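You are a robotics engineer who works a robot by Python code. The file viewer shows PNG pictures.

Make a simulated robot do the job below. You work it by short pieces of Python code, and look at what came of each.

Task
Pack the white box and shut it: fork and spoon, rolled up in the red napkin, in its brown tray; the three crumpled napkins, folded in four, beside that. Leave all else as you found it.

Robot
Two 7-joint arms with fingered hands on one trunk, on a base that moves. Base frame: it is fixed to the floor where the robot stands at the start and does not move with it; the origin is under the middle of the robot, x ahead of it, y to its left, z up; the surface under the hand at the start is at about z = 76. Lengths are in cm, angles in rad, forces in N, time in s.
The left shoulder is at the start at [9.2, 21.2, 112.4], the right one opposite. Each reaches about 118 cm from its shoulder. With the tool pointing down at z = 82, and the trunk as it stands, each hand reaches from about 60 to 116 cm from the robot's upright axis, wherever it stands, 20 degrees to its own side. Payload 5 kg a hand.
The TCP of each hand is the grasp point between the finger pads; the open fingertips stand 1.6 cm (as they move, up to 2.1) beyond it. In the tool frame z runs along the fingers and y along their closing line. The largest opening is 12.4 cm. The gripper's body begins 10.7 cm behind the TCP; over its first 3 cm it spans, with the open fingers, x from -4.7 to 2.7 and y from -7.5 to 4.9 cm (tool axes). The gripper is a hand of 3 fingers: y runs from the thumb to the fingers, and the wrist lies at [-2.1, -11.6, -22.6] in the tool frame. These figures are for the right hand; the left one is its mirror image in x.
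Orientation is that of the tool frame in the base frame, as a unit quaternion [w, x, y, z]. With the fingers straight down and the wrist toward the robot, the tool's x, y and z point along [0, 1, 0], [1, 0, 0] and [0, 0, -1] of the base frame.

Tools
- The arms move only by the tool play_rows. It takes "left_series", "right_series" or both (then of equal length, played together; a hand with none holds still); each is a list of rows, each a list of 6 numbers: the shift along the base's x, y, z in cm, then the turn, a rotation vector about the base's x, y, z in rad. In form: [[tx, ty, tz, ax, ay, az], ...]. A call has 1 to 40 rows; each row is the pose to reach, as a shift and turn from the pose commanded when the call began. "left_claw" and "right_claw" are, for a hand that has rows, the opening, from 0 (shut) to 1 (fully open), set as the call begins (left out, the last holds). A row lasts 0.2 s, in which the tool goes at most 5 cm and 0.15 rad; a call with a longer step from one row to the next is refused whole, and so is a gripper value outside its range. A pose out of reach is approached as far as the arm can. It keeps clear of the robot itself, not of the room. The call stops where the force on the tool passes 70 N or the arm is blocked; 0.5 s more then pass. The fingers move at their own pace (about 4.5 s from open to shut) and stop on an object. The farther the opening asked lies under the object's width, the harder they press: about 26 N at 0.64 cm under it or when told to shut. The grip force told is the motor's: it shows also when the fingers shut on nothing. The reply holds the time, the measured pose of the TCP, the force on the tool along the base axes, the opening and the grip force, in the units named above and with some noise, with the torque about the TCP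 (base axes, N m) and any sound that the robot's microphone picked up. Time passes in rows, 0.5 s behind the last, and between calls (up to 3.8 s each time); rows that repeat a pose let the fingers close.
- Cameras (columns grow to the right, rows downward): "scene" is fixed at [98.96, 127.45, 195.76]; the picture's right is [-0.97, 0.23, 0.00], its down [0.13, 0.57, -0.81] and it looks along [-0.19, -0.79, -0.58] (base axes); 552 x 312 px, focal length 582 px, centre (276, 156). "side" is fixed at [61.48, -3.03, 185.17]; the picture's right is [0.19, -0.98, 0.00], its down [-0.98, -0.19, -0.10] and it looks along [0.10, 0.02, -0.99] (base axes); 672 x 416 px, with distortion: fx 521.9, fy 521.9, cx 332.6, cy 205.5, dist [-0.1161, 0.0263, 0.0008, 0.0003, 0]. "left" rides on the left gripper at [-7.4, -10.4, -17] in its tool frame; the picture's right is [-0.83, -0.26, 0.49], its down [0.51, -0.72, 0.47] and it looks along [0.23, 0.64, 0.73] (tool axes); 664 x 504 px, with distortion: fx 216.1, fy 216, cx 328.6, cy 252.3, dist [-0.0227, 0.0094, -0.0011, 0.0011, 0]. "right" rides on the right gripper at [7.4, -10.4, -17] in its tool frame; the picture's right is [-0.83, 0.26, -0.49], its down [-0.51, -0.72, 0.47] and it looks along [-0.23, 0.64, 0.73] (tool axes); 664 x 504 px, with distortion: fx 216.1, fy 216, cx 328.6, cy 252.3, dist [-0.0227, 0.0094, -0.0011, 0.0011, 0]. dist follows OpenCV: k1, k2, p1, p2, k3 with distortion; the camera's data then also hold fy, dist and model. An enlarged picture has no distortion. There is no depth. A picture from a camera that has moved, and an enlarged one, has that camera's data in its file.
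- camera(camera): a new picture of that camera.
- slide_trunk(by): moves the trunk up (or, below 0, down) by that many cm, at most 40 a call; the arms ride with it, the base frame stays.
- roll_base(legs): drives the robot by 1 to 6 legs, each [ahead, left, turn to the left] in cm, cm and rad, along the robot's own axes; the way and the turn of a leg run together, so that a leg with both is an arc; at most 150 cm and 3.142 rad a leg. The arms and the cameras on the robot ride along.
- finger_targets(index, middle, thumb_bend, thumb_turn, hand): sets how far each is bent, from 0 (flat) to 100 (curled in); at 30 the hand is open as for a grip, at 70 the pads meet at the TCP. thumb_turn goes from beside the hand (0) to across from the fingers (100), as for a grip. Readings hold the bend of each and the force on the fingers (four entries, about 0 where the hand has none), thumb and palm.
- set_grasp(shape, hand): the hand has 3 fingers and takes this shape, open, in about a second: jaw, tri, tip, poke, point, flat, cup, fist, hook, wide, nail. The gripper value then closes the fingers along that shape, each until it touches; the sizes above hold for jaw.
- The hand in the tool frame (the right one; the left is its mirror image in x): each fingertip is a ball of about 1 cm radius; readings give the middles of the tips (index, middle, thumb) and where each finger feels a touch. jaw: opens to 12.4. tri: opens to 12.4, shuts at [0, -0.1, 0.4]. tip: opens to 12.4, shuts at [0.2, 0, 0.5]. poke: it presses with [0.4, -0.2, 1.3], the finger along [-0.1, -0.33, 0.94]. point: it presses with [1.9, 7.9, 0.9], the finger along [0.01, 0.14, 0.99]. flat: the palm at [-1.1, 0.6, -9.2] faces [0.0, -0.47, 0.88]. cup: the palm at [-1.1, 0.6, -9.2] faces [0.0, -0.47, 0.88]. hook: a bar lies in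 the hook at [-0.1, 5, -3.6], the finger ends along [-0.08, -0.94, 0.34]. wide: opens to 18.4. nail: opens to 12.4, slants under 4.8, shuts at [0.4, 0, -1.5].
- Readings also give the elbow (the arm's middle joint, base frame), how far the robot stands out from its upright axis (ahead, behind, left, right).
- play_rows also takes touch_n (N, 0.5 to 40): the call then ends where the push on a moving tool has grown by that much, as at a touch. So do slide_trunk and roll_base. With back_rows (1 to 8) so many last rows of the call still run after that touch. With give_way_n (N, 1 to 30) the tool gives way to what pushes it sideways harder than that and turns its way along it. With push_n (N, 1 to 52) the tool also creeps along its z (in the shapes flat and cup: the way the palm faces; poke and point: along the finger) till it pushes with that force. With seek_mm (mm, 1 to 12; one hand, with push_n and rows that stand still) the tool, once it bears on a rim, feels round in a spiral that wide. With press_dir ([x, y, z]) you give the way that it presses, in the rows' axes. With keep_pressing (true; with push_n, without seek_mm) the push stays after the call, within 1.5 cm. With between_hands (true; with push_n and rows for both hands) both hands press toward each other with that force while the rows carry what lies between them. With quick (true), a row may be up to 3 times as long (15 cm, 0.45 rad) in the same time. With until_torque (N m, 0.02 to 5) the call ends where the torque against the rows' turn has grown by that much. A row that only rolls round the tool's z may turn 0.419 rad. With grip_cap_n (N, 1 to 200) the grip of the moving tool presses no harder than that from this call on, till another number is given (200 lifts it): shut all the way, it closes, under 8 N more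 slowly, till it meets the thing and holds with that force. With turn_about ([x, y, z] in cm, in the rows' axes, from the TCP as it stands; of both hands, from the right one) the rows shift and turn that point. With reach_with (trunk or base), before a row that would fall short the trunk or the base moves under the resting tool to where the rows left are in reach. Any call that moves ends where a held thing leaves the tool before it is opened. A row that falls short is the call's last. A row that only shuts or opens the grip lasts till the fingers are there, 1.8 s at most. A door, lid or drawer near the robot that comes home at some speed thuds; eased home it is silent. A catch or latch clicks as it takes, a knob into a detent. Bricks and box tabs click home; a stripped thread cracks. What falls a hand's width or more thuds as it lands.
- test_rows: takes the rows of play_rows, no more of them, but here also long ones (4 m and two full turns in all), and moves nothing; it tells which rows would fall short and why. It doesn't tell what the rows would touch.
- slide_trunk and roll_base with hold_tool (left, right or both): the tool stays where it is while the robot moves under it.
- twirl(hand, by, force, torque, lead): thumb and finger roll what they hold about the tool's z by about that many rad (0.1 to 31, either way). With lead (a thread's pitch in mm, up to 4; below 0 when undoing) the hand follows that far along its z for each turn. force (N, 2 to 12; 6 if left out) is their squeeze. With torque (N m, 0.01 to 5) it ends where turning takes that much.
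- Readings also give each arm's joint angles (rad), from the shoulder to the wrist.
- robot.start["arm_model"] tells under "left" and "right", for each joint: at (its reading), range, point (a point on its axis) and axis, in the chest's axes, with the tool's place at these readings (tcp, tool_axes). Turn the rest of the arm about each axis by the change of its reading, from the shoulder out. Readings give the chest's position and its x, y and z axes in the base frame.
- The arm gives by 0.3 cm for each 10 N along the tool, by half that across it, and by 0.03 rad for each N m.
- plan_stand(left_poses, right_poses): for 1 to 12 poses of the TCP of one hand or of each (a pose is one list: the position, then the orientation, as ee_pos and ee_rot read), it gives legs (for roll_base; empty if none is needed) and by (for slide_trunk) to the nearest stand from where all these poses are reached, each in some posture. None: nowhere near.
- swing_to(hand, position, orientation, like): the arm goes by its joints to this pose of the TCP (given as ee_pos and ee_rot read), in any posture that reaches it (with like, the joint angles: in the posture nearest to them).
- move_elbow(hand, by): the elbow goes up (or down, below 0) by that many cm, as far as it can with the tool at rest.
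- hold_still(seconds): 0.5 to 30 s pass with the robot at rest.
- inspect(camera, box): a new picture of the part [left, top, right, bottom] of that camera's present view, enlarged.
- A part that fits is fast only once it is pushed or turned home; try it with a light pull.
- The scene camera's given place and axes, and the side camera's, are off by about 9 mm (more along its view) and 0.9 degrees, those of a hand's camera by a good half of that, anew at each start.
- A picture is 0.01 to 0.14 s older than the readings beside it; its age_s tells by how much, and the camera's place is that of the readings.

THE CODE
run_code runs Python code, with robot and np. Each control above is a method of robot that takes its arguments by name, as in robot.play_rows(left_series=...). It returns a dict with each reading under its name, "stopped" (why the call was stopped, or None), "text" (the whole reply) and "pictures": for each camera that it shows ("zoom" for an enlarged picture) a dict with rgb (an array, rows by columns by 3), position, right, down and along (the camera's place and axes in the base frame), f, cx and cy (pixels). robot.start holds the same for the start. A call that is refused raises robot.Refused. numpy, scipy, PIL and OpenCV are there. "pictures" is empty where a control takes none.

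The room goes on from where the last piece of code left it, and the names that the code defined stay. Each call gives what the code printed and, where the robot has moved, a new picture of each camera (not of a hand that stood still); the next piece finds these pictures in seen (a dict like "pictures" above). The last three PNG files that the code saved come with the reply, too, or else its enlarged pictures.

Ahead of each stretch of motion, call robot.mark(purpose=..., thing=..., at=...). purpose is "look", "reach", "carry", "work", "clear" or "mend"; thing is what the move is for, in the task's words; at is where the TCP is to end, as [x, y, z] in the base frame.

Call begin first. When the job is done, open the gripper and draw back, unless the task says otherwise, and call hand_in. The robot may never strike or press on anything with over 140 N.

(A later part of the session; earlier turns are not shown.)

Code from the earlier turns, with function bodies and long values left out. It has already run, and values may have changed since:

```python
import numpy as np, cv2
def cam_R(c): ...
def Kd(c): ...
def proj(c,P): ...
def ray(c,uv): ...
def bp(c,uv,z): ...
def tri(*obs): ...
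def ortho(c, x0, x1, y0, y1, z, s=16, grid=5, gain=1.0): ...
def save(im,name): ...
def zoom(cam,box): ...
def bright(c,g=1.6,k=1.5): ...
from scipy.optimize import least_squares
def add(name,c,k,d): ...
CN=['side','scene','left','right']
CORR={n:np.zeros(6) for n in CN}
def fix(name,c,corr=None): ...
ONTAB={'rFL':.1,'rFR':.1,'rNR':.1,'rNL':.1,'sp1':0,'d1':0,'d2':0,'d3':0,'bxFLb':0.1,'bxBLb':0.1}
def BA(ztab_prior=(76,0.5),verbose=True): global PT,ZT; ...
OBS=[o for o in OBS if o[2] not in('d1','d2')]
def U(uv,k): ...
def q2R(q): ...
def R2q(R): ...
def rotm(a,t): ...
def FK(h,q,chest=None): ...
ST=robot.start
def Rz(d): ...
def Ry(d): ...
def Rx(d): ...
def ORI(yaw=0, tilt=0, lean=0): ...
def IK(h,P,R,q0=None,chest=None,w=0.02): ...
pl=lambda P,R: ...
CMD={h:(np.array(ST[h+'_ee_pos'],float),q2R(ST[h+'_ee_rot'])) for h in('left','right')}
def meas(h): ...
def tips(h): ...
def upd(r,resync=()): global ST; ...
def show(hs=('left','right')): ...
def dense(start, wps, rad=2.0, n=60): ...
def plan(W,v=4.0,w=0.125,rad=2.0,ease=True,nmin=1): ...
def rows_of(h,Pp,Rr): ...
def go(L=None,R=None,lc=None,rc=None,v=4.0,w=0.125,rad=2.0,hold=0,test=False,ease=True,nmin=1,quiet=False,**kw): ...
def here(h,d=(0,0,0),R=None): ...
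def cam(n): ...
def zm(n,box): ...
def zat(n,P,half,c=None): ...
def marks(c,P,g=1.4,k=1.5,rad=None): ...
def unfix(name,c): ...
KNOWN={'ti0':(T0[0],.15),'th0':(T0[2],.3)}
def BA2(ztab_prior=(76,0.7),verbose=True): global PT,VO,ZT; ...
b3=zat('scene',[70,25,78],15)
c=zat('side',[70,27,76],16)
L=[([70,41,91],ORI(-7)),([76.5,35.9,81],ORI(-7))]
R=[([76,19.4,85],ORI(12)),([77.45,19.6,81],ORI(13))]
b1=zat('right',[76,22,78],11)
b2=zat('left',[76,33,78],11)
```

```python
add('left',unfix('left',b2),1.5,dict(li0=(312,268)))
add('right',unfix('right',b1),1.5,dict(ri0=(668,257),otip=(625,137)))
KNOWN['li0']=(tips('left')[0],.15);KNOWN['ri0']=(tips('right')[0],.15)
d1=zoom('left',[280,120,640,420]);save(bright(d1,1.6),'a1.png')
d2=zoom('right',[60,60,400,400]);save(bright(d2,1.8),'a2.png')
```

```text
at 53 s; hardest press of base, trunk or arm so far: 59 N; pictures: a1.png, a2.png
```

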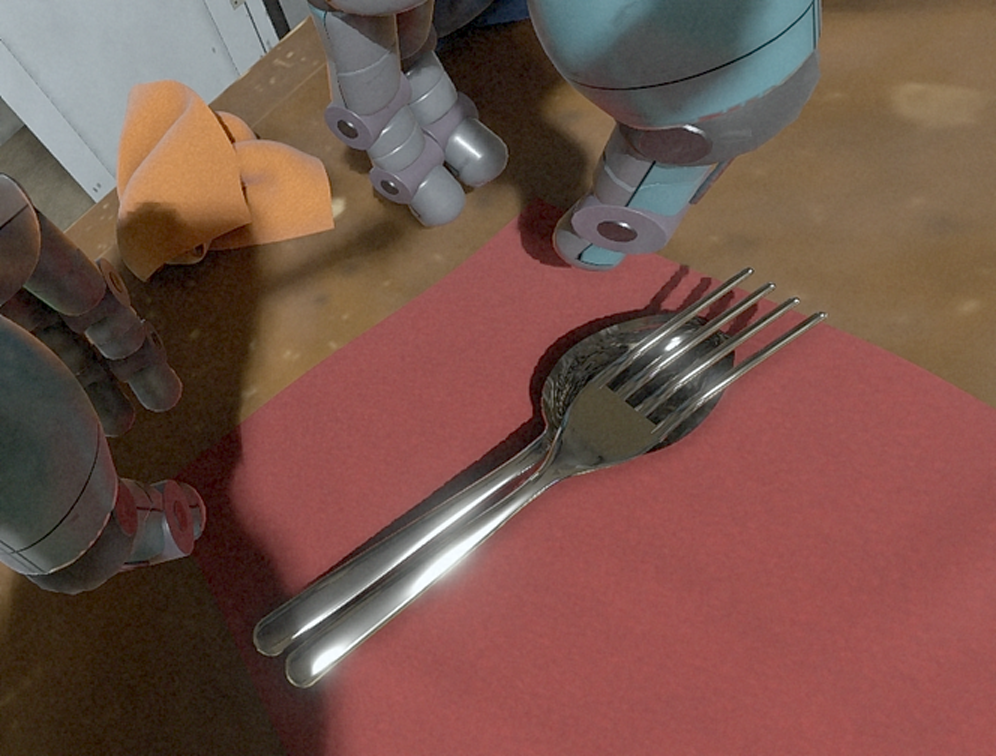

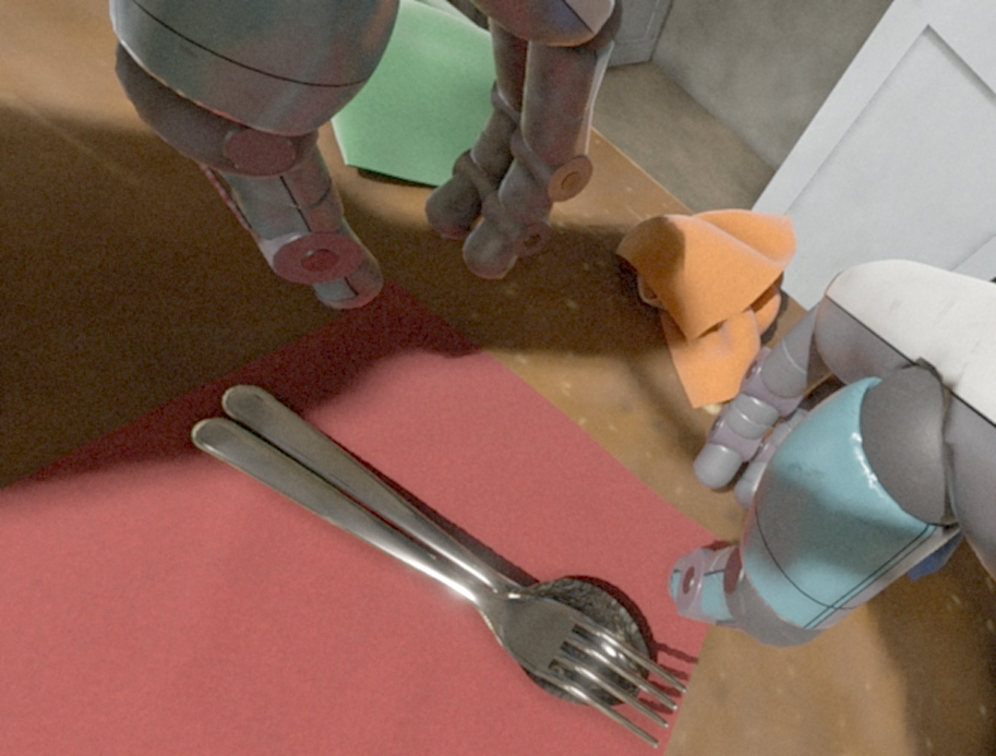

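```python
add('left',d1,1.5,dict(otip=(333,228),rFR=(541,195),ri1=(438,199),rm1=(482,158),se2=(260,646),fe2=(294,680),tA=(752,269),tD=(826,314)))
add('right',d2,1.5,dict(otip=(694,407),li1=(489,252),lm1=(451,212),se2=(225,394),fe2=(194,428),tD=(657,744)))
add('side',unfix('side',c),1,{k:proj(c,[X])[0] for k,X in dict(se2=(70.45,37.15,76.3),fe2=(69.05,36.5,76.3),tD=(69.8,17.4,76.3)).items()})
KNOWN.update(ri1=(tips('right')[0],.25),rm1=(tips('right')[1],.25),li1=(tips('left')[0],.25),lm1=(tips('left')[1],.25))
import inspect as _i
def BA3(ztab_prior=(76.3,0.4),verbose=True):
    global ZT,PT
    names=sorted({o[2] for o in OBS if sum(q[2]==o[2] for q in OBS)>=2 or o[2] in KNOWN})
    ob=[o for o in OBS if o[2] in names]
    vid=lambda o:(o[0],)+tuple(int(t) for t in np.round(np.array(o[1]['position'])/3))
    views=sorted({vid(o) for o in ob if o[0] in('left','right')});vi=[views.index(vid(o)) if o[0] in('left','right') else -1 for o in ob]
    own=[o[2] in KNOWN and o[2].endswith('0') and ((o[0]=='right' and o[2][0] in'tr') or (o[0]=='left' and o[2][0]=='l')) for o in ob]
    P0=[KNOWN[n][0] if n in KNOWN else tri(*[(o[1],o[3]) for o in OBS if o[2]==n])[0] for n in names]
    nv=len(views);x0=np.r_[np.concatenate([CORR[n] for n in CN]),76,np.zeros(6*nv),np.ravel(P0)]
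    def res(x,det=False):
        cr={n:x[6*i:6*i+6] for i,n in enumerate(CN)};V=x[25:25+6*nv].reshape(-1,6);P=x[25+6*nv:].reshape(-1,3);r=[];dd=[];cache={}
        for o,v,ow in zip(ob,vi,own):
            nm,c,p,uv=o;X=KNOWN[p][0] if ow else P[names.index(p)]
            key=(id(c),ow)
            if key not in cache: cache[key]=fix(nm,c,cr[nm]+(V[v] if v>=0 and not ow else 0))
            c2=cache[key];e=(proj(c2,X)[0]-uv)*np.linalg.norm(X-c2['position'])/c['f'];dd.append((nm,p,e.round(2)));r+=list(e/0.1)
        for n in CN:
            s=(.5,.009) if n in('side','scene') else (.3,.005)
            r+=list(cr[n][:3]/np.array([s[0],s[0],s[0]*1.5]))+list(cr[n][3:]/s[1])
        r+=list((V[:,:3]/.22).ravel())+list((V[:,3:]/.004).ravel())
        for n,h in ONTAB.items():
            if n in names: r.append((P[names.index(n),2]-x[24]-h)/.07)
        for n,(X,s) in KNOWN.items():
            if n in names: r+=list((P[names.index(n)]-X)/s)
        r.append((x[24]-ztab_prior[0])/ztab_prior[1])
        return dd if det else np.array(r)
    s=least_squares(res,x0,loss='soft_l1',f_scale=2,max_nfev=25)
    for i,n in enumerate(CN): CORR[n]=s.x[6*i:6*i+6]
    ZT=s.x[24];o=25+6*nv;PT={n:s.x[o+3*i:o+3+3*i] for i,n in enumerate(names)}
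    if verbose:
        print('ZT',ZT);[print(n,CORR[n].round(3)) for n in CN]
        [print(v,(s.x[25+6*i:28+6*i]@cam_R([o for o in ob if vid(o)==v][0][1])).round(2),s.x[28+6*i:31+6*i].round(3)) for i,v in enumerate(views)]
        print([d for d in res(s.x,True) if np.abs(d[2]).max()>.2])
        print({n:PT[n].round(2).tolist() for n in names})
BA3()
```

```text
ZT 76.16053405588025
side [ 0.012 -0.109 -0.002  0.003  0.     0.01 ]
scene [ 0.063 -0.379  1.587 -0.004 -0.003  0.01 ]
left [ 0.209 -0.14  -0.237 -0.001 -0.004  0.007]
right [ 0.374  0.47   0.454 -0.    -0.     0.006]
('left', 15, 9, 37) [ 0.1  -0.06  0.1 ] [-0.    -0.     0.001]
('left', 15, 13, 42) [0.06 0.14 0.11] [-0.002 -0.001 -0.   ]
('left', 22, 10, 33) [ 0.34 -0.04  0.29] [-0.002  0.002  0.002]
('right', 19, -2, 36) [-0.11 -0.06 -0.07] [ 0.    -0.001  0.003]
('right', 21, -2, 33) [-0.27  0.07 -0.1 ] [-0.002  0.005 -0.001]
('right', 22, 8, 33) [-0.2   0.07 -0.23] [0.001 0.001 0.001]
[('scene', 'send', array([ 0.  , -0.28])), ('scene', 'bxFLt', array([0.14, 0.21]))]
{'btip': [86.34, 5.1, 76.27], 'bxBLb': [87.87, -2.69, 76.32], 'bxBLt': [87.79, -2.51, 84.38], 'bxFLb': [60.39, -4.99, 76.28], 'bxFLt': [60.37, -4.87, 84.3], 'bxFRt': [63.12, -34.24, 84.46], 'd3': [82.64, 20.02, 76.16], 'fe2': [68.63, 36.18, 76.35], 'fend': [59.34, 10.93, 76.29], 'li0': [78.86, 34.65, 80.62], 'li1': [79.45, 34.64, 81.02], 'lm1': [79.84, 37.08, 80.92], 'otip': [85.08, 23.44, 76.19], 'rFL': [78.16, 38.54, 76.26], 'rFR': [79.49, 16.5, 76.25], 'rNL': [55.55, 37.01, 76.28], 'rNR': [56.76, 15.16, 76.2], 'ri0': [79.59, 20.92, 80.59], 'ri1': [79.44, 21.09, 80.4], 'rm1': [79.95, 18.71, 80.28], 'se2': [70.05, 36.8, 76.39], 'send': [59.07, 2.72, 76.42], 'sp1': [63.49, -1.12, 76.13], 't1': [78.65, 13.71, 78.03], 't4': [78.73, 11.68, 78.12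], 'tD': [69.33, 16.75, 78.83], 'th0': [68.61, 1.2, 80.87], 'ti0': [67.6, 6.56, 81.07]}
at 53 s; hardest press of base, trunk or arm so far: 59 N; pictures: none, as the robot has not moved
```

```python
go(L=[([75.8,35.7,77.85],None)],R=[([77.3,19.5,78.25],None)],v=1.2,quiet=True)
go(L=[here('left')],R=[here('right')],push_n=6,hold=4)
print(ST['left_touch'] if 'left_touch' in ST else None,ST.get('right_touch'))
go(L=[here('left')],R=[here('right')],push_n=6,lc=0,rc=0,hold=7,grip_cap_n=15)
print(ST['left_fingertips'],ST['right_fingertips'])
b1=zat('right',[76,28,78],15);save(bright(b1,1.7),'a1.png')
b2=zat('left',[76,26,78],15);save(bright(b2,1.7),'a2.png')
```

```text
t 55.8 stopped None
left P [75.78, 35.68, 77.27] cmd [75.78 35.67 77.06] rerr [-0.003  0.    -0.002] F [0.1, 0.7, 7.0] w 3.17 g 0.1 ff [0.8, 0.0, 0.0, 0.1, 2.5, 0.0] el [26.8, 61.2, 92.7]
right P [77.31, 19.49, 78.07] cmd [77.29 19.51 77.88] rerr [ 0.004 -0.008 -0.007] F [1.3, -1.4, 6.3] w 3.04 g 0.1 ff [5.9, 0.0, 0.0, 0.0, 0.2, 0.1] el [37.1, -16.6, 89.5]
  > left joints allow a turn about the tool's z of: [3.491, -0.873]
  > right joints allow a turn about the tool's z of: [0.873, -3.491]
  > hardest press of base, trunk or arm so far: 59 N
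  > stops so far: 1
[[-1.29, 2.66, 1.56], None, [-0.58, -3.05, 1.61]] [[1.43, 2.64, 1.73], None, None]
t 59.2 stopped None
left P [75.77, 35.65, 77.32] cmd [75.79 35.64 77.18] rerr [-0.004 -0.001 -0.004] F [-1.2, 0.4, 4.8] w 0.0 g 15.3 ff [0.0, 0.0, 0.1, 0.0, 2.6, 0.0] el [26.7, 61.21, 92.72]
right P [77.16, 19.58, 78.08] cmd [77.18 19.58 77.89] rerr [ 0.003  0.    -0.006] F [-1.6, 0.2, 6.2] w 0.0 g 15.2 ff [0.0, 0.1, 0.0, 0.0, 3.9, 0.1] el [37.2, -16.51, 89.51]
  > left joints allow a turn about the tool's z of: [3.491, -0.873]
  > right joints allow a turn about the tool's z of: [0.873, -3.491]
  > hardest press of base, trunk or arm so far: 59 N
  > stops so far: 1
[[-0.91, 0.48, 0.44], [1.45, 0.16, 0.35], [-0.02, -1.12, 0.39]] [[0.91, 0.42, 0.51], [-1.6, 0.13, 0.47], [-0.02, -0.92, 0.33]]
at 59 s; hardest press of base, trunk or arm so far: 59 N; pictures: scene, right, left, side, a1.png, a2.png
```

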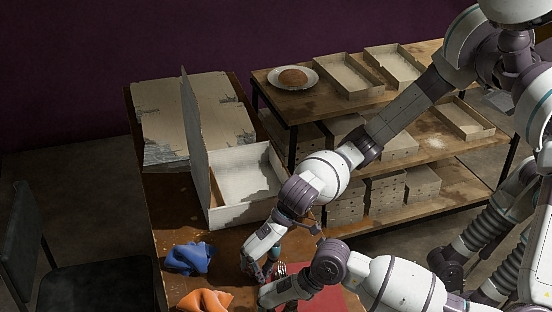

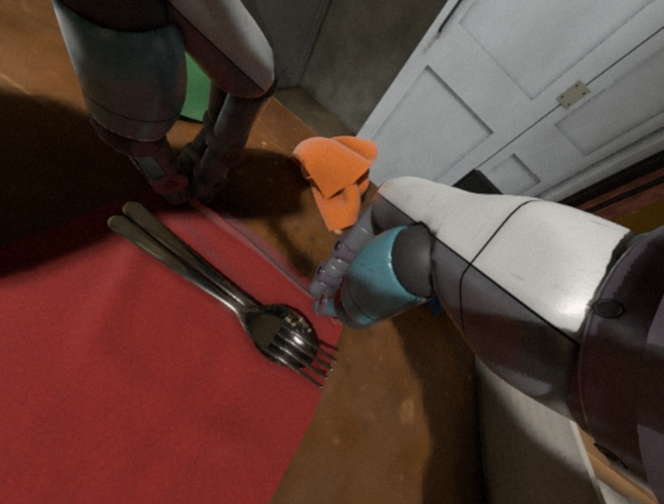

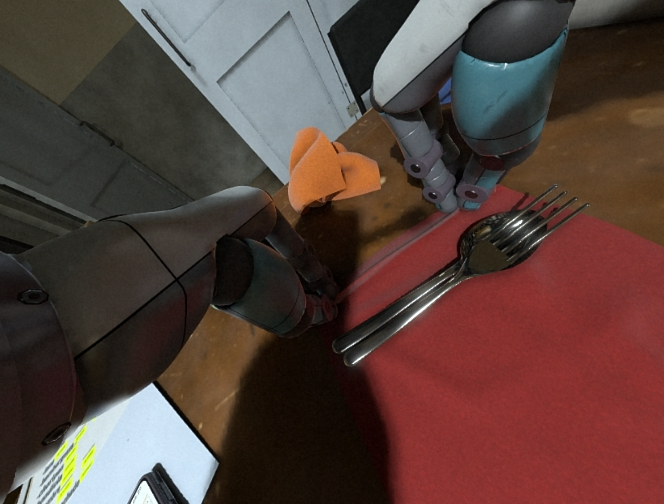

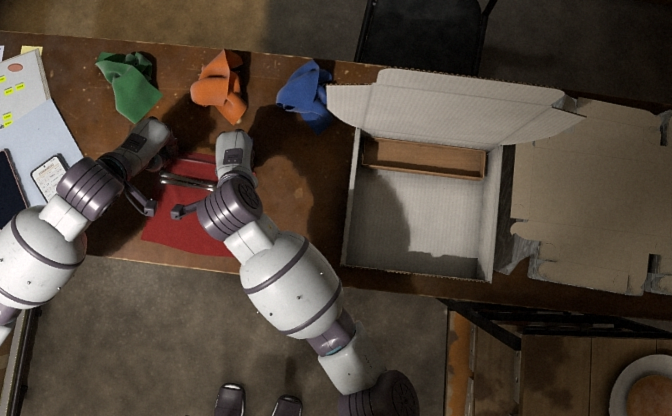

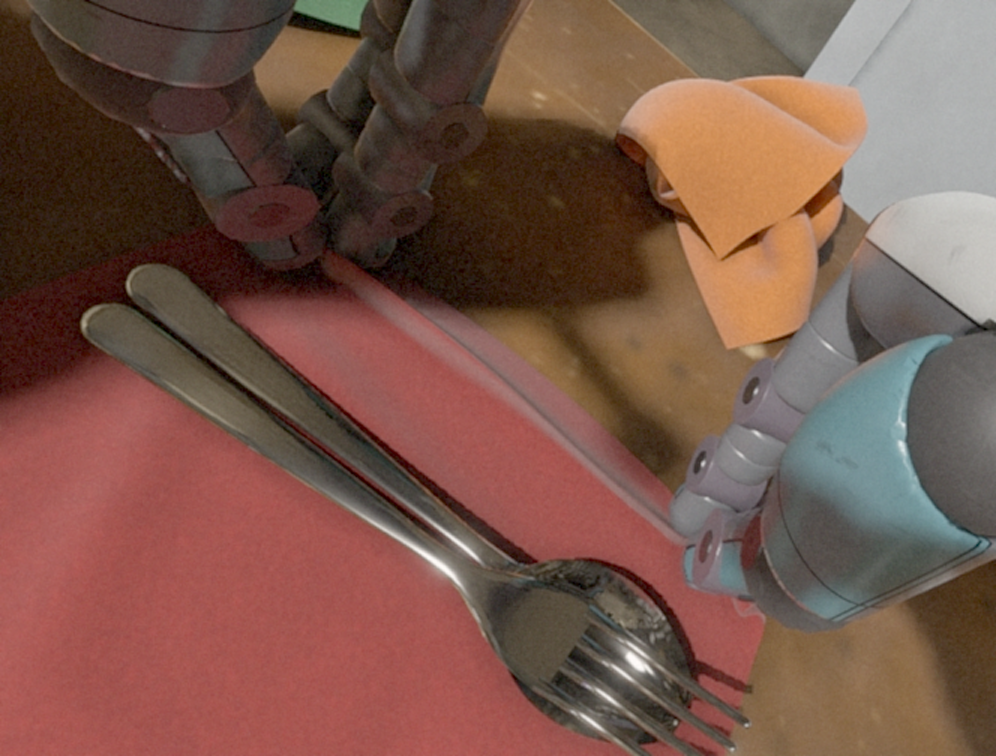

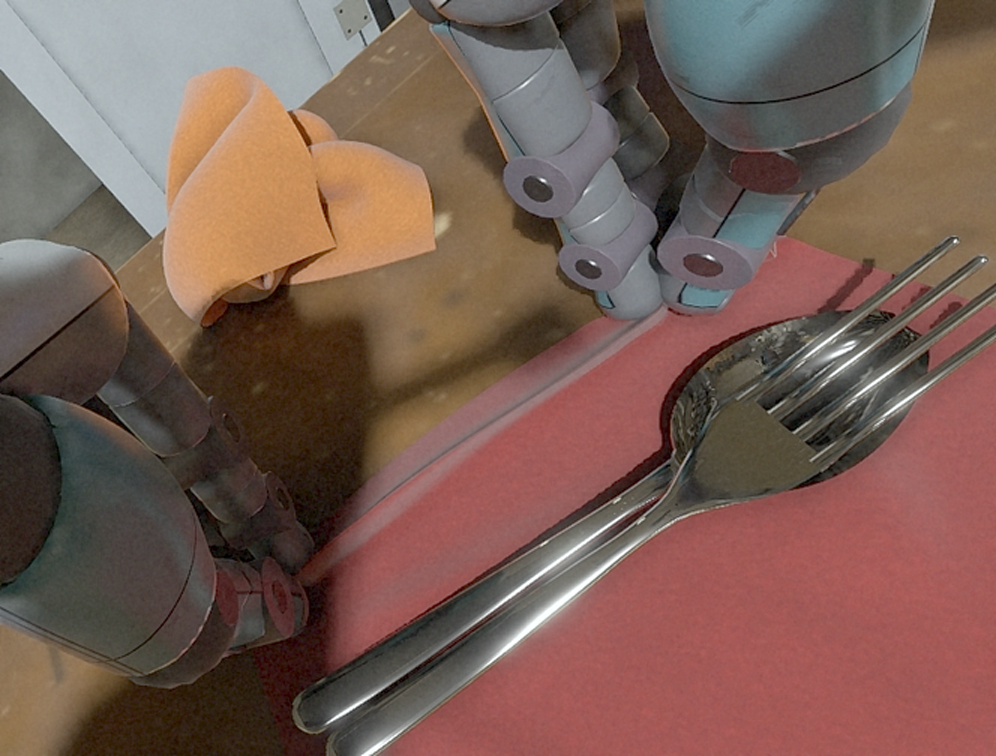

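```python
robot.mark(purpose='work',thing='fold the red napkin over fork and spoon',at=[68,19.6,81])
go(L=[([75.3,35.65,80.3],None)],R=[([76.7,19.6,81.0],None)],v=1.0)
print(ST['left_fingertips'],ST['right_fingertips'],ST['left_touch'],ST['right_touch'])
b1=zat('right',[76,28,79],15);save(bright(b1,1.7),'a1.png')
b2=zat('left',[76,26,79],15);save(bright(b2,1.7),'a2.png')
```

```text
t 60.6 stopped None
left P [75.26, 35.7, 80.11] cmd [75.3  35.65 80.3 ] rerr [-0.003 -0.003 -0.004] F [-0.1, 0.0, -0.4] w 0.0 g 15.4 ff [0.0, 0.0, 0.1, 0.1, 0.0, 0.1] el [26.9, 61.79, 93.4]
right P [76.81, 19.52, 80.8] cmd [76.7 19.6 81. ] rerr [ 0.    -0.003 -0.006] F [0.1, 0.5, -0.3] w 0.0 g 14.8 ff [0.0, 0.1, 0.1, 0.1, 0.0, 0.0] el [37.71, -16.59, 90.01]
  > left joints allow a turn about the tool's z of: [3.491, -0.873]
  > right joints allow a turn about the tool's z of: [0.873, -3.491]
  > hardest press of base, trunk or arm so far: 59 N
  > stops so far: 1
[[-0.96, 0.46, 0.57], [1.45, 0.16, 0.35], [-0.02, -1.12, 0.39]] [[0.91, 0.42, 0.51], [-1.6, 0.13, 0.47], [-0.01, -0.77, 0.37]] [None, None, [-0.42, -1.56, 1.7]] [None, None, [0.4, -1.52, 1.6]]
at 61 s; hardest press of base, trunk or arm so far: 59 N; pictures: scene, right, left, side, a1.png, a2.png
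```

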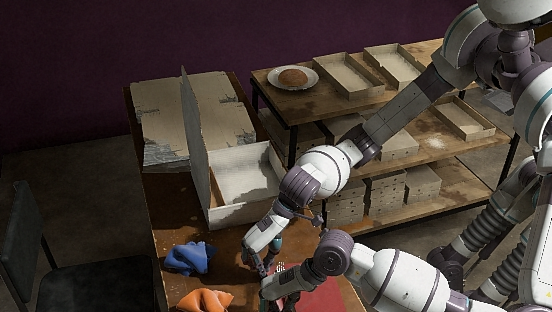

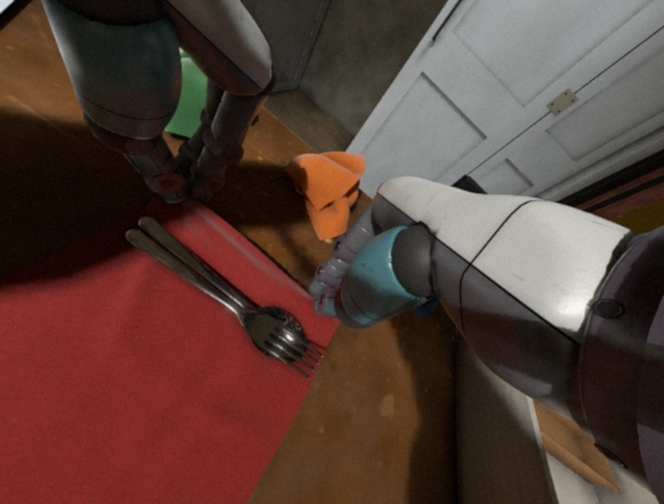

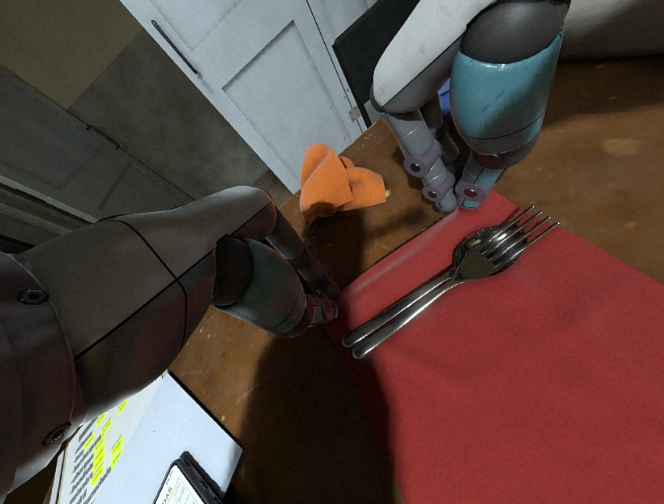

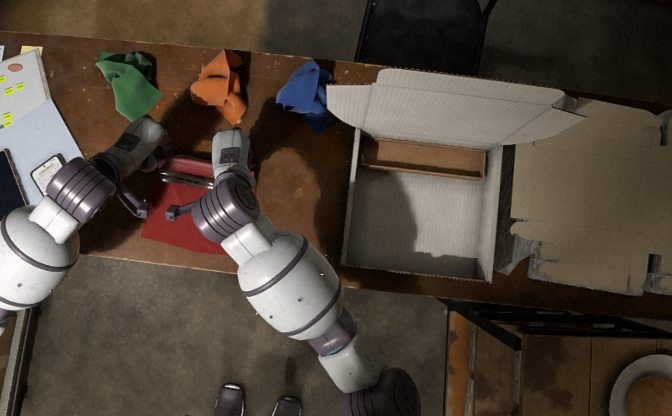

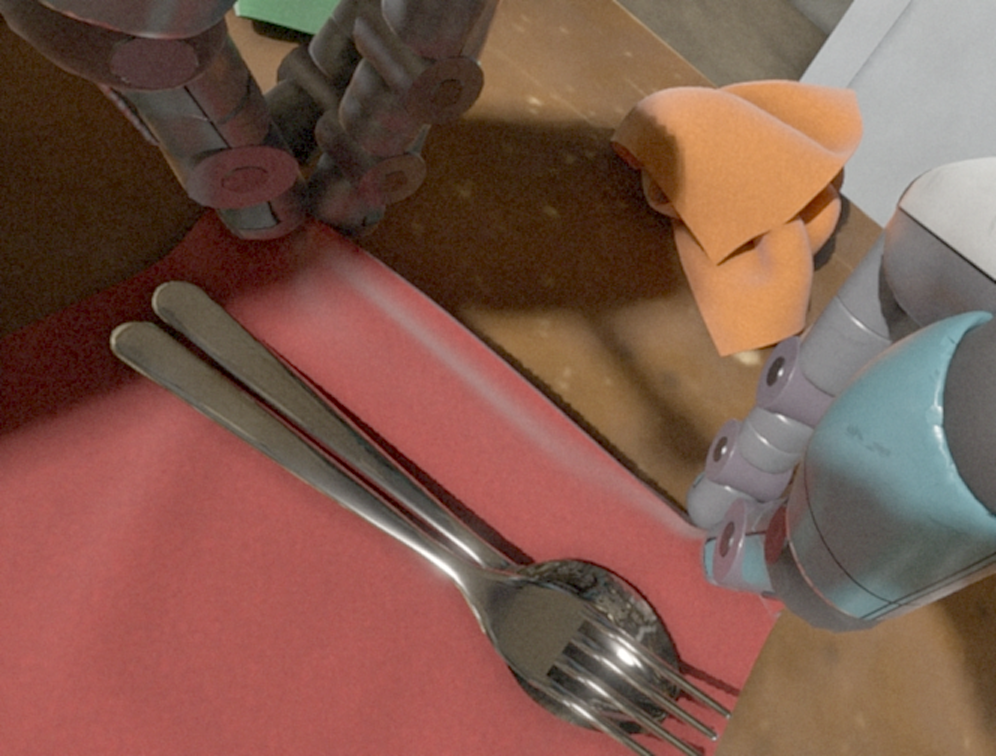

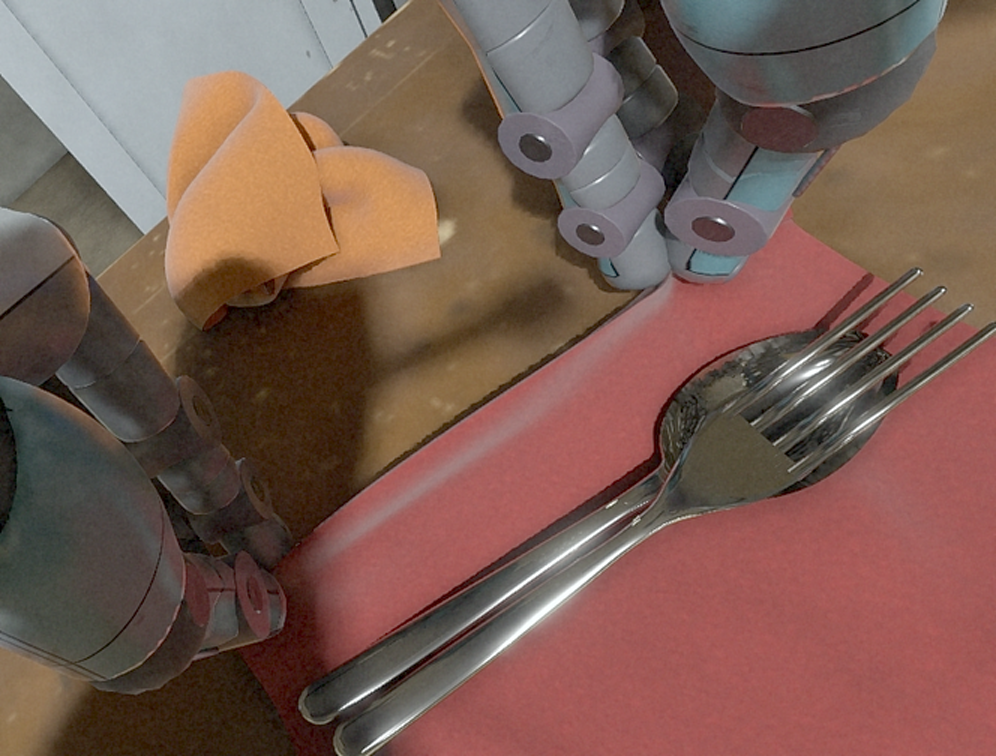

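```python
def upd(r,resync=()):
    global ST
    ST={k:v for k,v in ST.items() if not k.endswith(('_touch','mean force'))}
    ST={**ST,**{k:v for k,v in r.items() if k!='pictures'}}
    for h in resync: CMD[h]=meas(h)
    return r
def T2(ca,ua,cb,ub,k=1.5,kb=None): return tri((ca,U(ua,k)),(cb,U(ub,kb or k)))
print('spoon end',T2(b1,(155,290),b2,(305,715)),'fork end',T2(b1,(112,337),b2,(340,748)))
print('tine far',T2(b1,(729,716),b2,(920,270)),'neck',T2(b1,(520,572),b2,(660,473)))
print('bowl far rim',bp(b2,U([(720,355),(665,420),(800,333)],1.5),77.6).round(1))
print('edge mid',bp(b1,U([(500,357),(600,447)],1.5),78.5).round(1),bp(b2,U([(450,422),(560,350)],1.5),78.5).round(1))
b3=zat('side',[72,27,78],15);save(ortho(b3,54,84,12,43,77,s=28,grid=2,gain=1.5),'a1.png')
```

```text
spoon end (array([72.19, 37.05, 75.96]), [array([-6.8,  6.2]), array([-4.6, -6.6])]) fork end (array([70.68, 36.46, 75.84]), [array([-4.5,  4.3]), array([-3.3, -4.3])])
tine far (array([72.37, 16.28, 78.07]), [array([-4.3,  8. ]), array([-9.2, -5.9])]) neck (array([72.78, 23.71, 75.24]), [array([-5.2,  7.1]), array([-6.8, -6.3])])
bowl far rim [[73.3 20.8 77.6]
 [72.6 23.2 77.6]
 [72.5 19.1 77.6]]
edge mid [[76.8 28.7 78.5]
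 [76.7 24.5 78.5]] [[76.  27.8 78.5]
 [75.9 23.9 78.5]]
at 61 s; hardest press of base, trunk or arm so far: 59 N; pictures: a1.png
```

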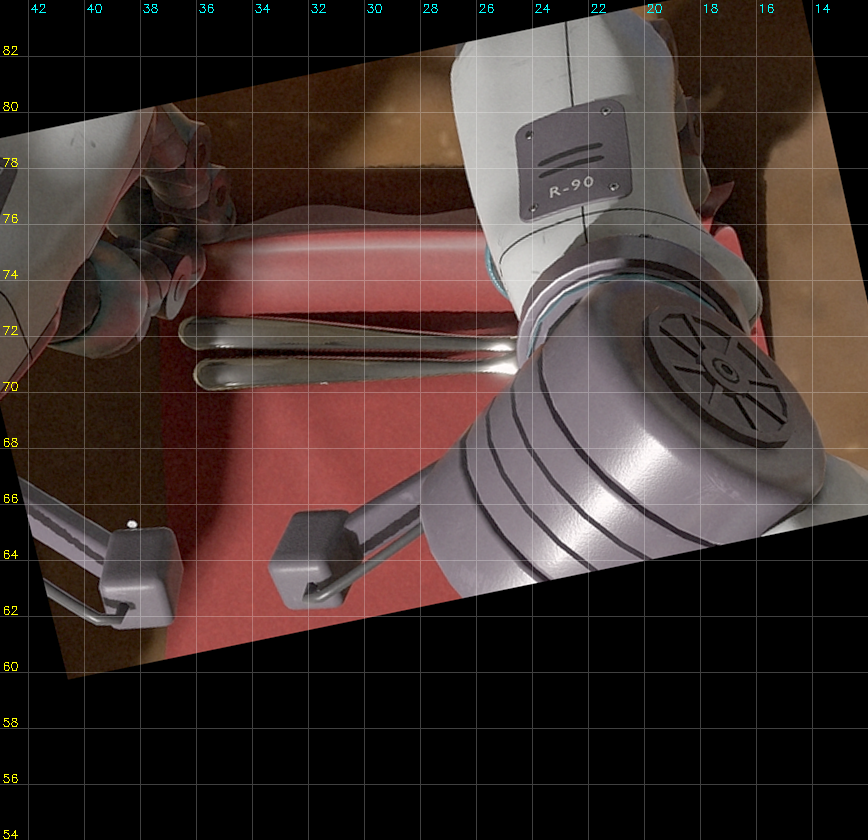

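```python
L=[([72.3,35.6,81.4],ORI(-7,6)),([69.5,35.5,80.5],ORI(-7,13)),([67.9,35.4,78.7],ORI(-7,18))]
R=[([73.4,19.5,82.9],ORI(13,6)),([70.6,19.4,82.3],ORI(13,13)),([68.6,19.3,80.7],ORI(13,18))]
go(L=L,R=R,v=1.2,w=0.06)
b1=zat('right',[70,28,78],15);save(bright(b1,1.7),'a1.png')
b2=zat('left',[70,26,78],15);save(bright(b2,1.7),'a2.png')
b3=zat('side',[72,27,78],15);save(ortho(b3,58,82,12,43,77,s=28,grid=2,gain=1.5),'a3.png')
```

```text
t 62.8 stopped None
left P [67.89, 35.42, 78.53] cmd [67.9 35.4 78.7] rerr [-0.    -0.002 -0.004] F [-0.1, 0.0, 0.4] w 0.0 g 14.6 ff [0.1, 0.0, 0.0, 0.0, 0.0, 0.1] el [14.31, 65.1, 91.1]
right P [68.68, 19.29, 80.44] cmd [68.6 19.3 80.7] rerr [ 0.003 -0.003 -0.006] F [0.4, 0.6, -0.3] w 0.0 g 15.8 ff [0.1, 0.0, 0.0, 0.0, 0.0, 0.1] el [28.29, -22.1, 85.01]
  > left joints allow a turn about the tool's z of: [4.538, -1.047]
  > right joints allow a turn about the tool's z of: [1.571, -4.538]
  > hardest press of base, trunk or arm so far: 59 N
  > stops so far: 1
at 63 s; hardest press of base, trunk or arm so far: 59 N; pictures: scene, right, left, side, a1.png, a2.png, a3.png
```

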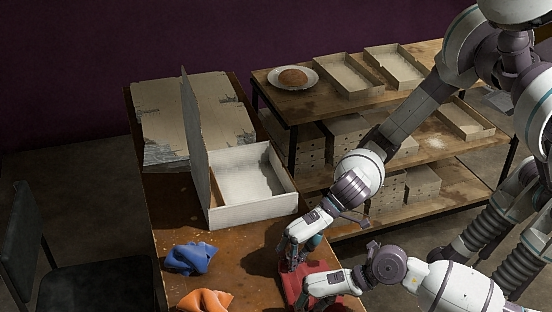

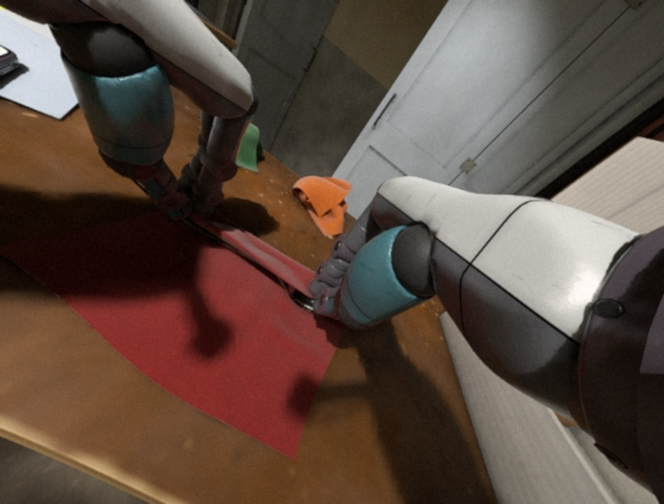

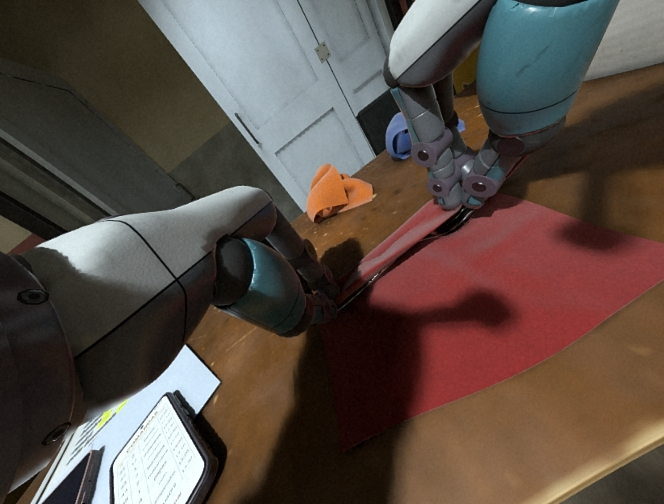

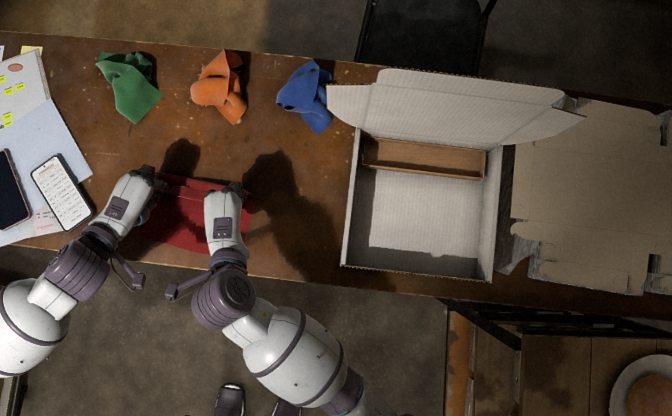

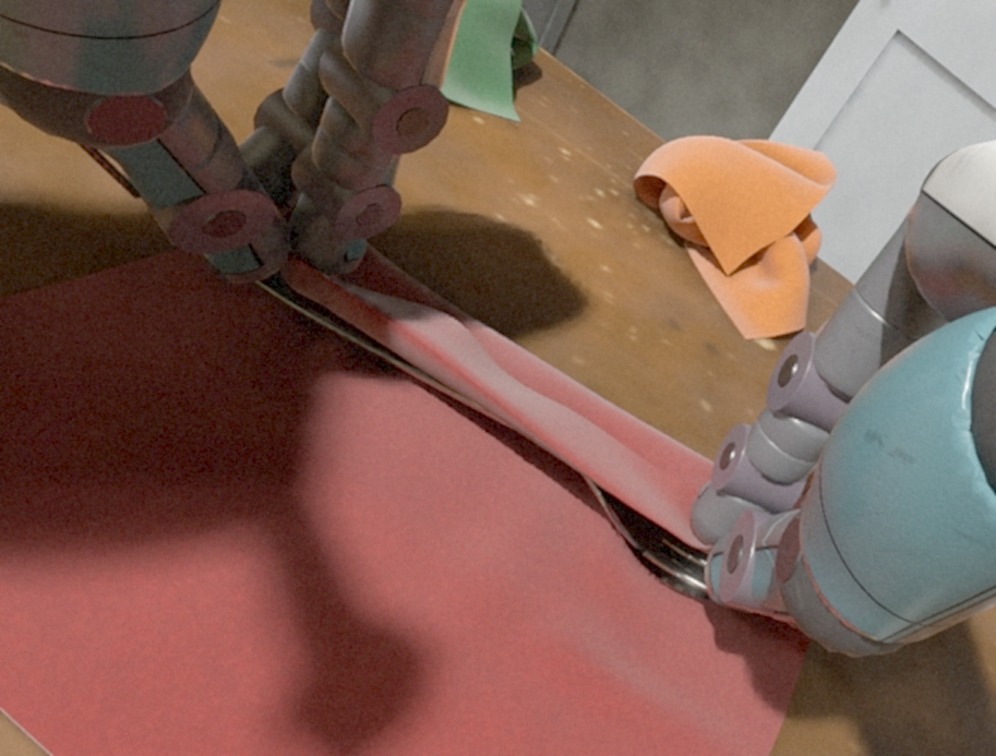

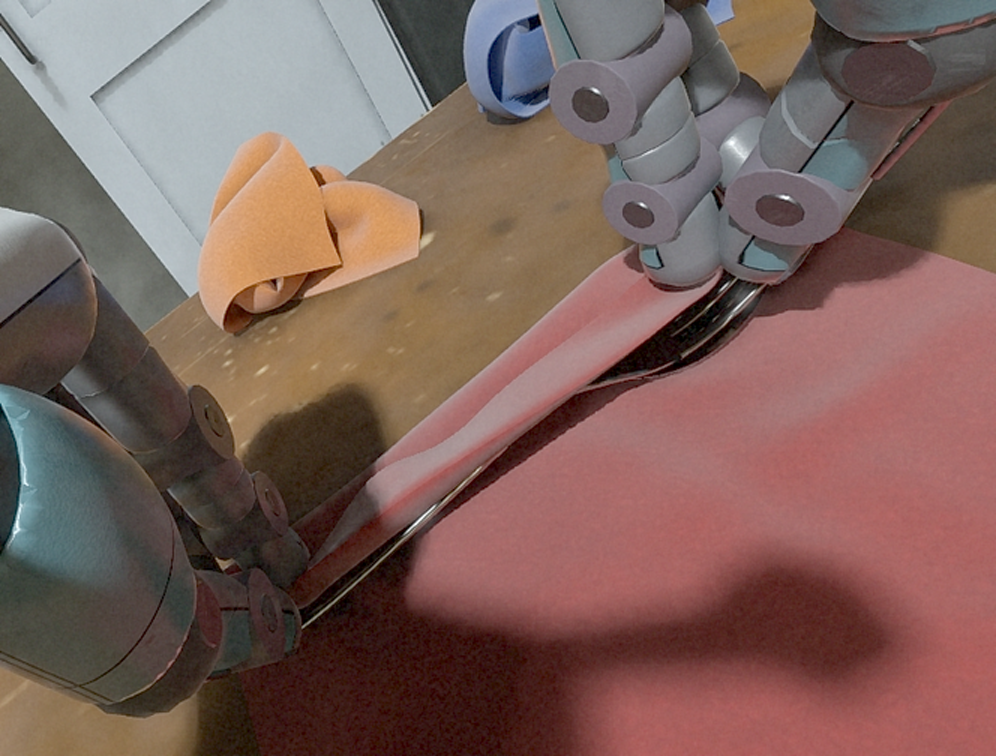

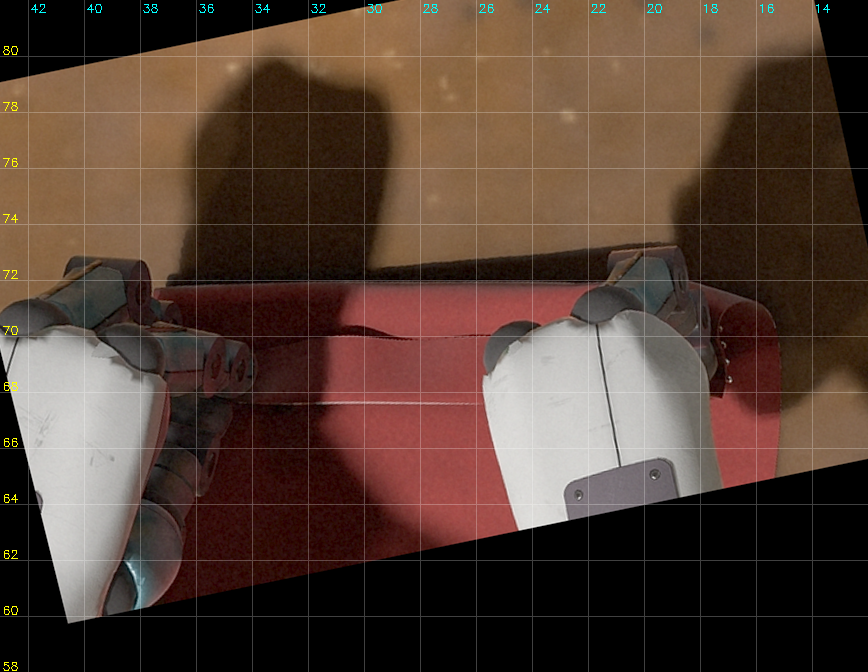

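```python
robot.mark(purpose='clear',thing="red napkin's far edge",at=[64,19,85])
go(L=[here('left',(-0.5,0,0.2))],R=[here('right',(-0.5,0,0.2))],lc=2.0,rc=2.0,hold=2,quiet=True)
go(L=[here('left',(-1.5,0,2.5)),([62,36,84],ORI(-10,10))],R=[here('right',(-1.5,0,2.5)),([63,18,85],ORI(16,10))],v=2,lc=3,rc=3)
b1=zat('right',[68,28,77],15);save(bright(b1,1.7),'a1.png')
b2=zat('left',[68,24,77],15);save(bright(b2,1.7),'a2.png')
b3=zat('side',[66,27,78],20);save(ortho(b3,52,78,12,43,77,s=28,grid=2,gain=1.5),'a3.png')
```

```text
t 65.4 stopped None
left P [61.95, 36.0, 83.75] cmd [62. 36. 84.] rerr [ 0.005 -0.001 -0.001] F [0.1, 0.2, -0.2] w 3.1 g 0.0 ff [0.0, 0.1, 0.0, 0.1, 0.1, 0.0] el [14.5, 69.3, 95.6]
right P [63.0, 17.95, 84.75] cmd [63. 18. 85.] rerr [ 0.005 -0.002 -0.004] F [0.1, 0.2, -0.4] w 3.01 g 0.0 ff [0.0, 0.0, 0.1, 0.1, 0.1, 0.1] el [29.3, -23.31, 85.9]
  > left joints allow a turn about the tool's z of: [4.014, -1.396]
  > right joints allow a turn about the tool's z of: [1.571, -4.363]
  > hardest press of base, trunk or arm so far: 59 N
  > stops so far: 1
at 65 s; hardest press of base, trunk or arm so far: 59 N; pictures: scene, right, left, side, a1.png, a2.png, a3.png
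```

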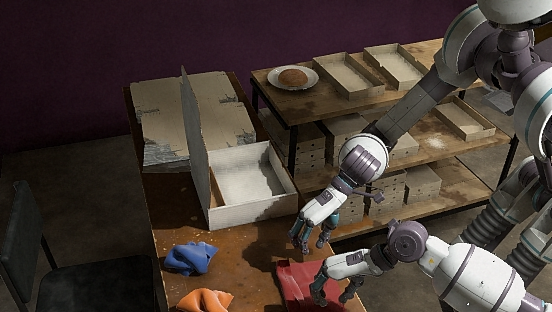

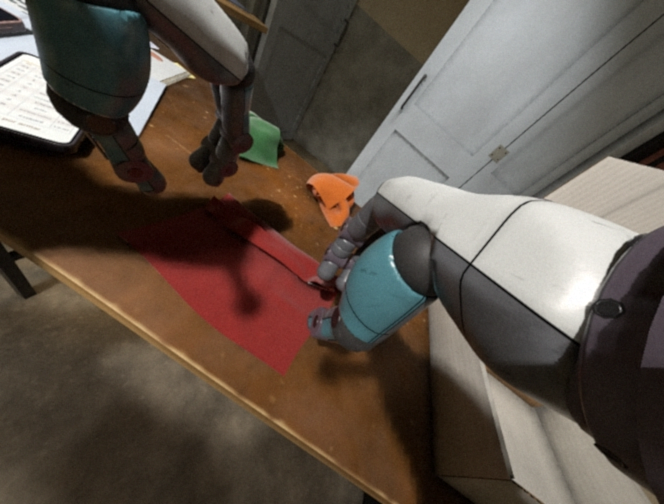

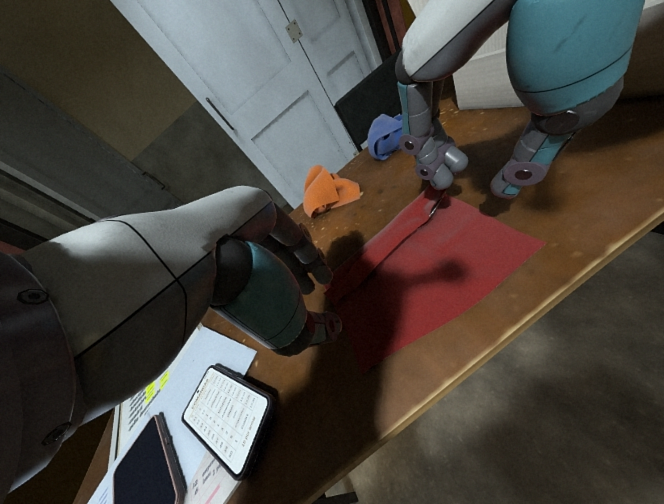

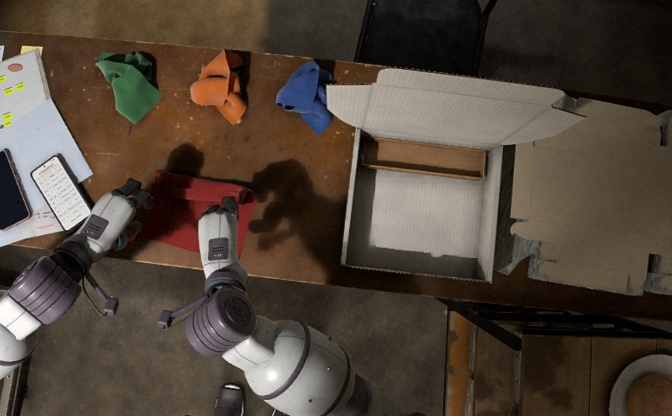

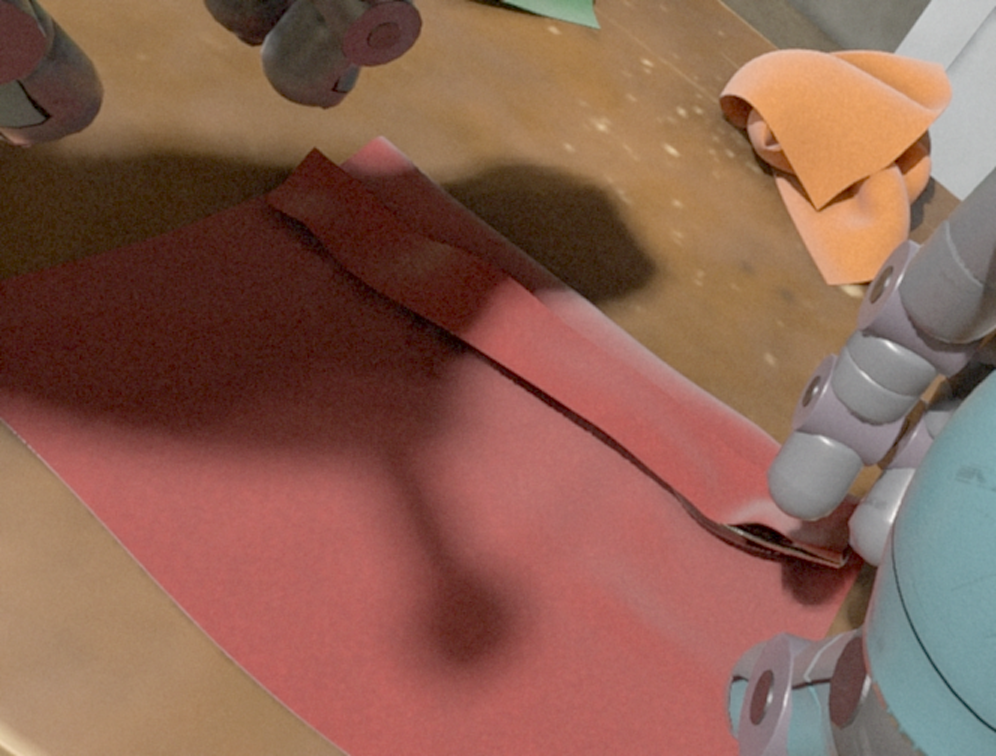

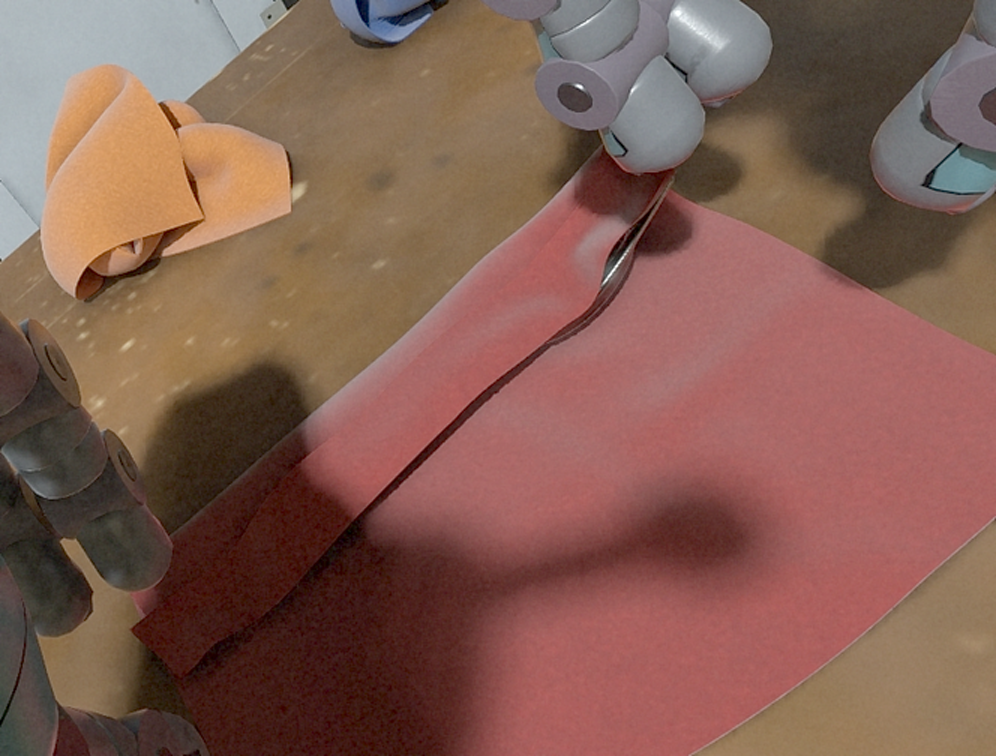

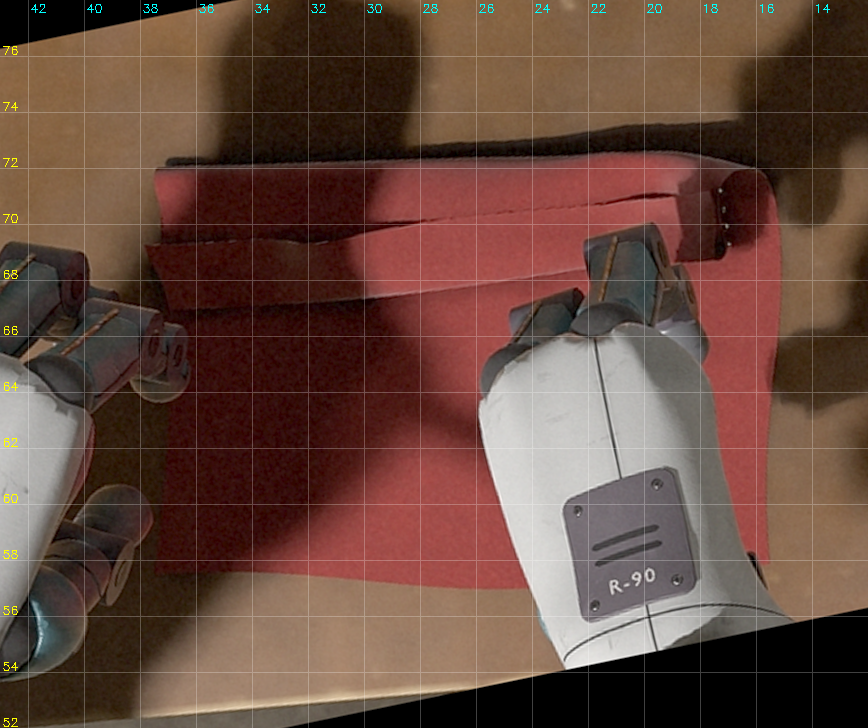

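```python
robot.mark(purpose='reach',thing="red napkin's near edge",at=[59.2,18.3,78.1])
go(L=[([58.7,35.2,80.5],ORI(-9)),([58.6,35.2,78.6],ORI(-9))],R=[([59.3,18.3,81],ORI(11)),([59.2,18.3,79.2],ORI(11))],lc=1.6,rc=1.6,v=2)
print(tips('left').round(2),tips('right').round(2))
b1=zat('right',[59,19,77],8);save(marks(b1,[[*p[:2],76.2] for p in tips('right')],1.7),'a1.png')
b2=zat('left',[59,34,77],8);save(marks(b2,[[*p[:2],75.9] for p in tips('left')],2),'a2.png')
```

```text
t 66.9 stopped None
left P [58.65, 35.22, 78.42] cmd [58.6 35.2 78.6] rerr [ 0.001 -0.002  0.001] F [0.3, 0.0, 0.0] w 1.76 g 13.4 ff [0.1, 0.0, 0.1, 0.0, 0.1, 0.1] el [14.89, 68.4, 94.59]
right P [59.28, 18.24, 78.99] cmd [59.2 18.3 79.2] rerr [-0.002  0.001 -0.002] F [-0.1, 0.4, -0.1] w 1.7 g 0.0 ff [0.0, 0.0, 0.0, 0.0, 0.0, 0.1] el [27.7, -21.18, 84.4]
  > left joints allow a turn about the tool's z of: [4.014, -1.047]
  > right joints allow a turn about the tool's z of: [1.047, -4.189]
  > hardest press of base, trunk or arm so far: 59 N
  > stops so far: 1
[[60.12 34.21 78.03]
 [60.68 36.6  77.99]
 [57.11 35.47 78.12]] [[60.64 19.44 78.45]
 [61.27 17.1  78.62]
 [57.7  17.93 78.67]]
at 67 s; hardest press of base, trunk or arm so far: 59 N; pictures: scene, right, left, side, a1.png, a2.png
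```

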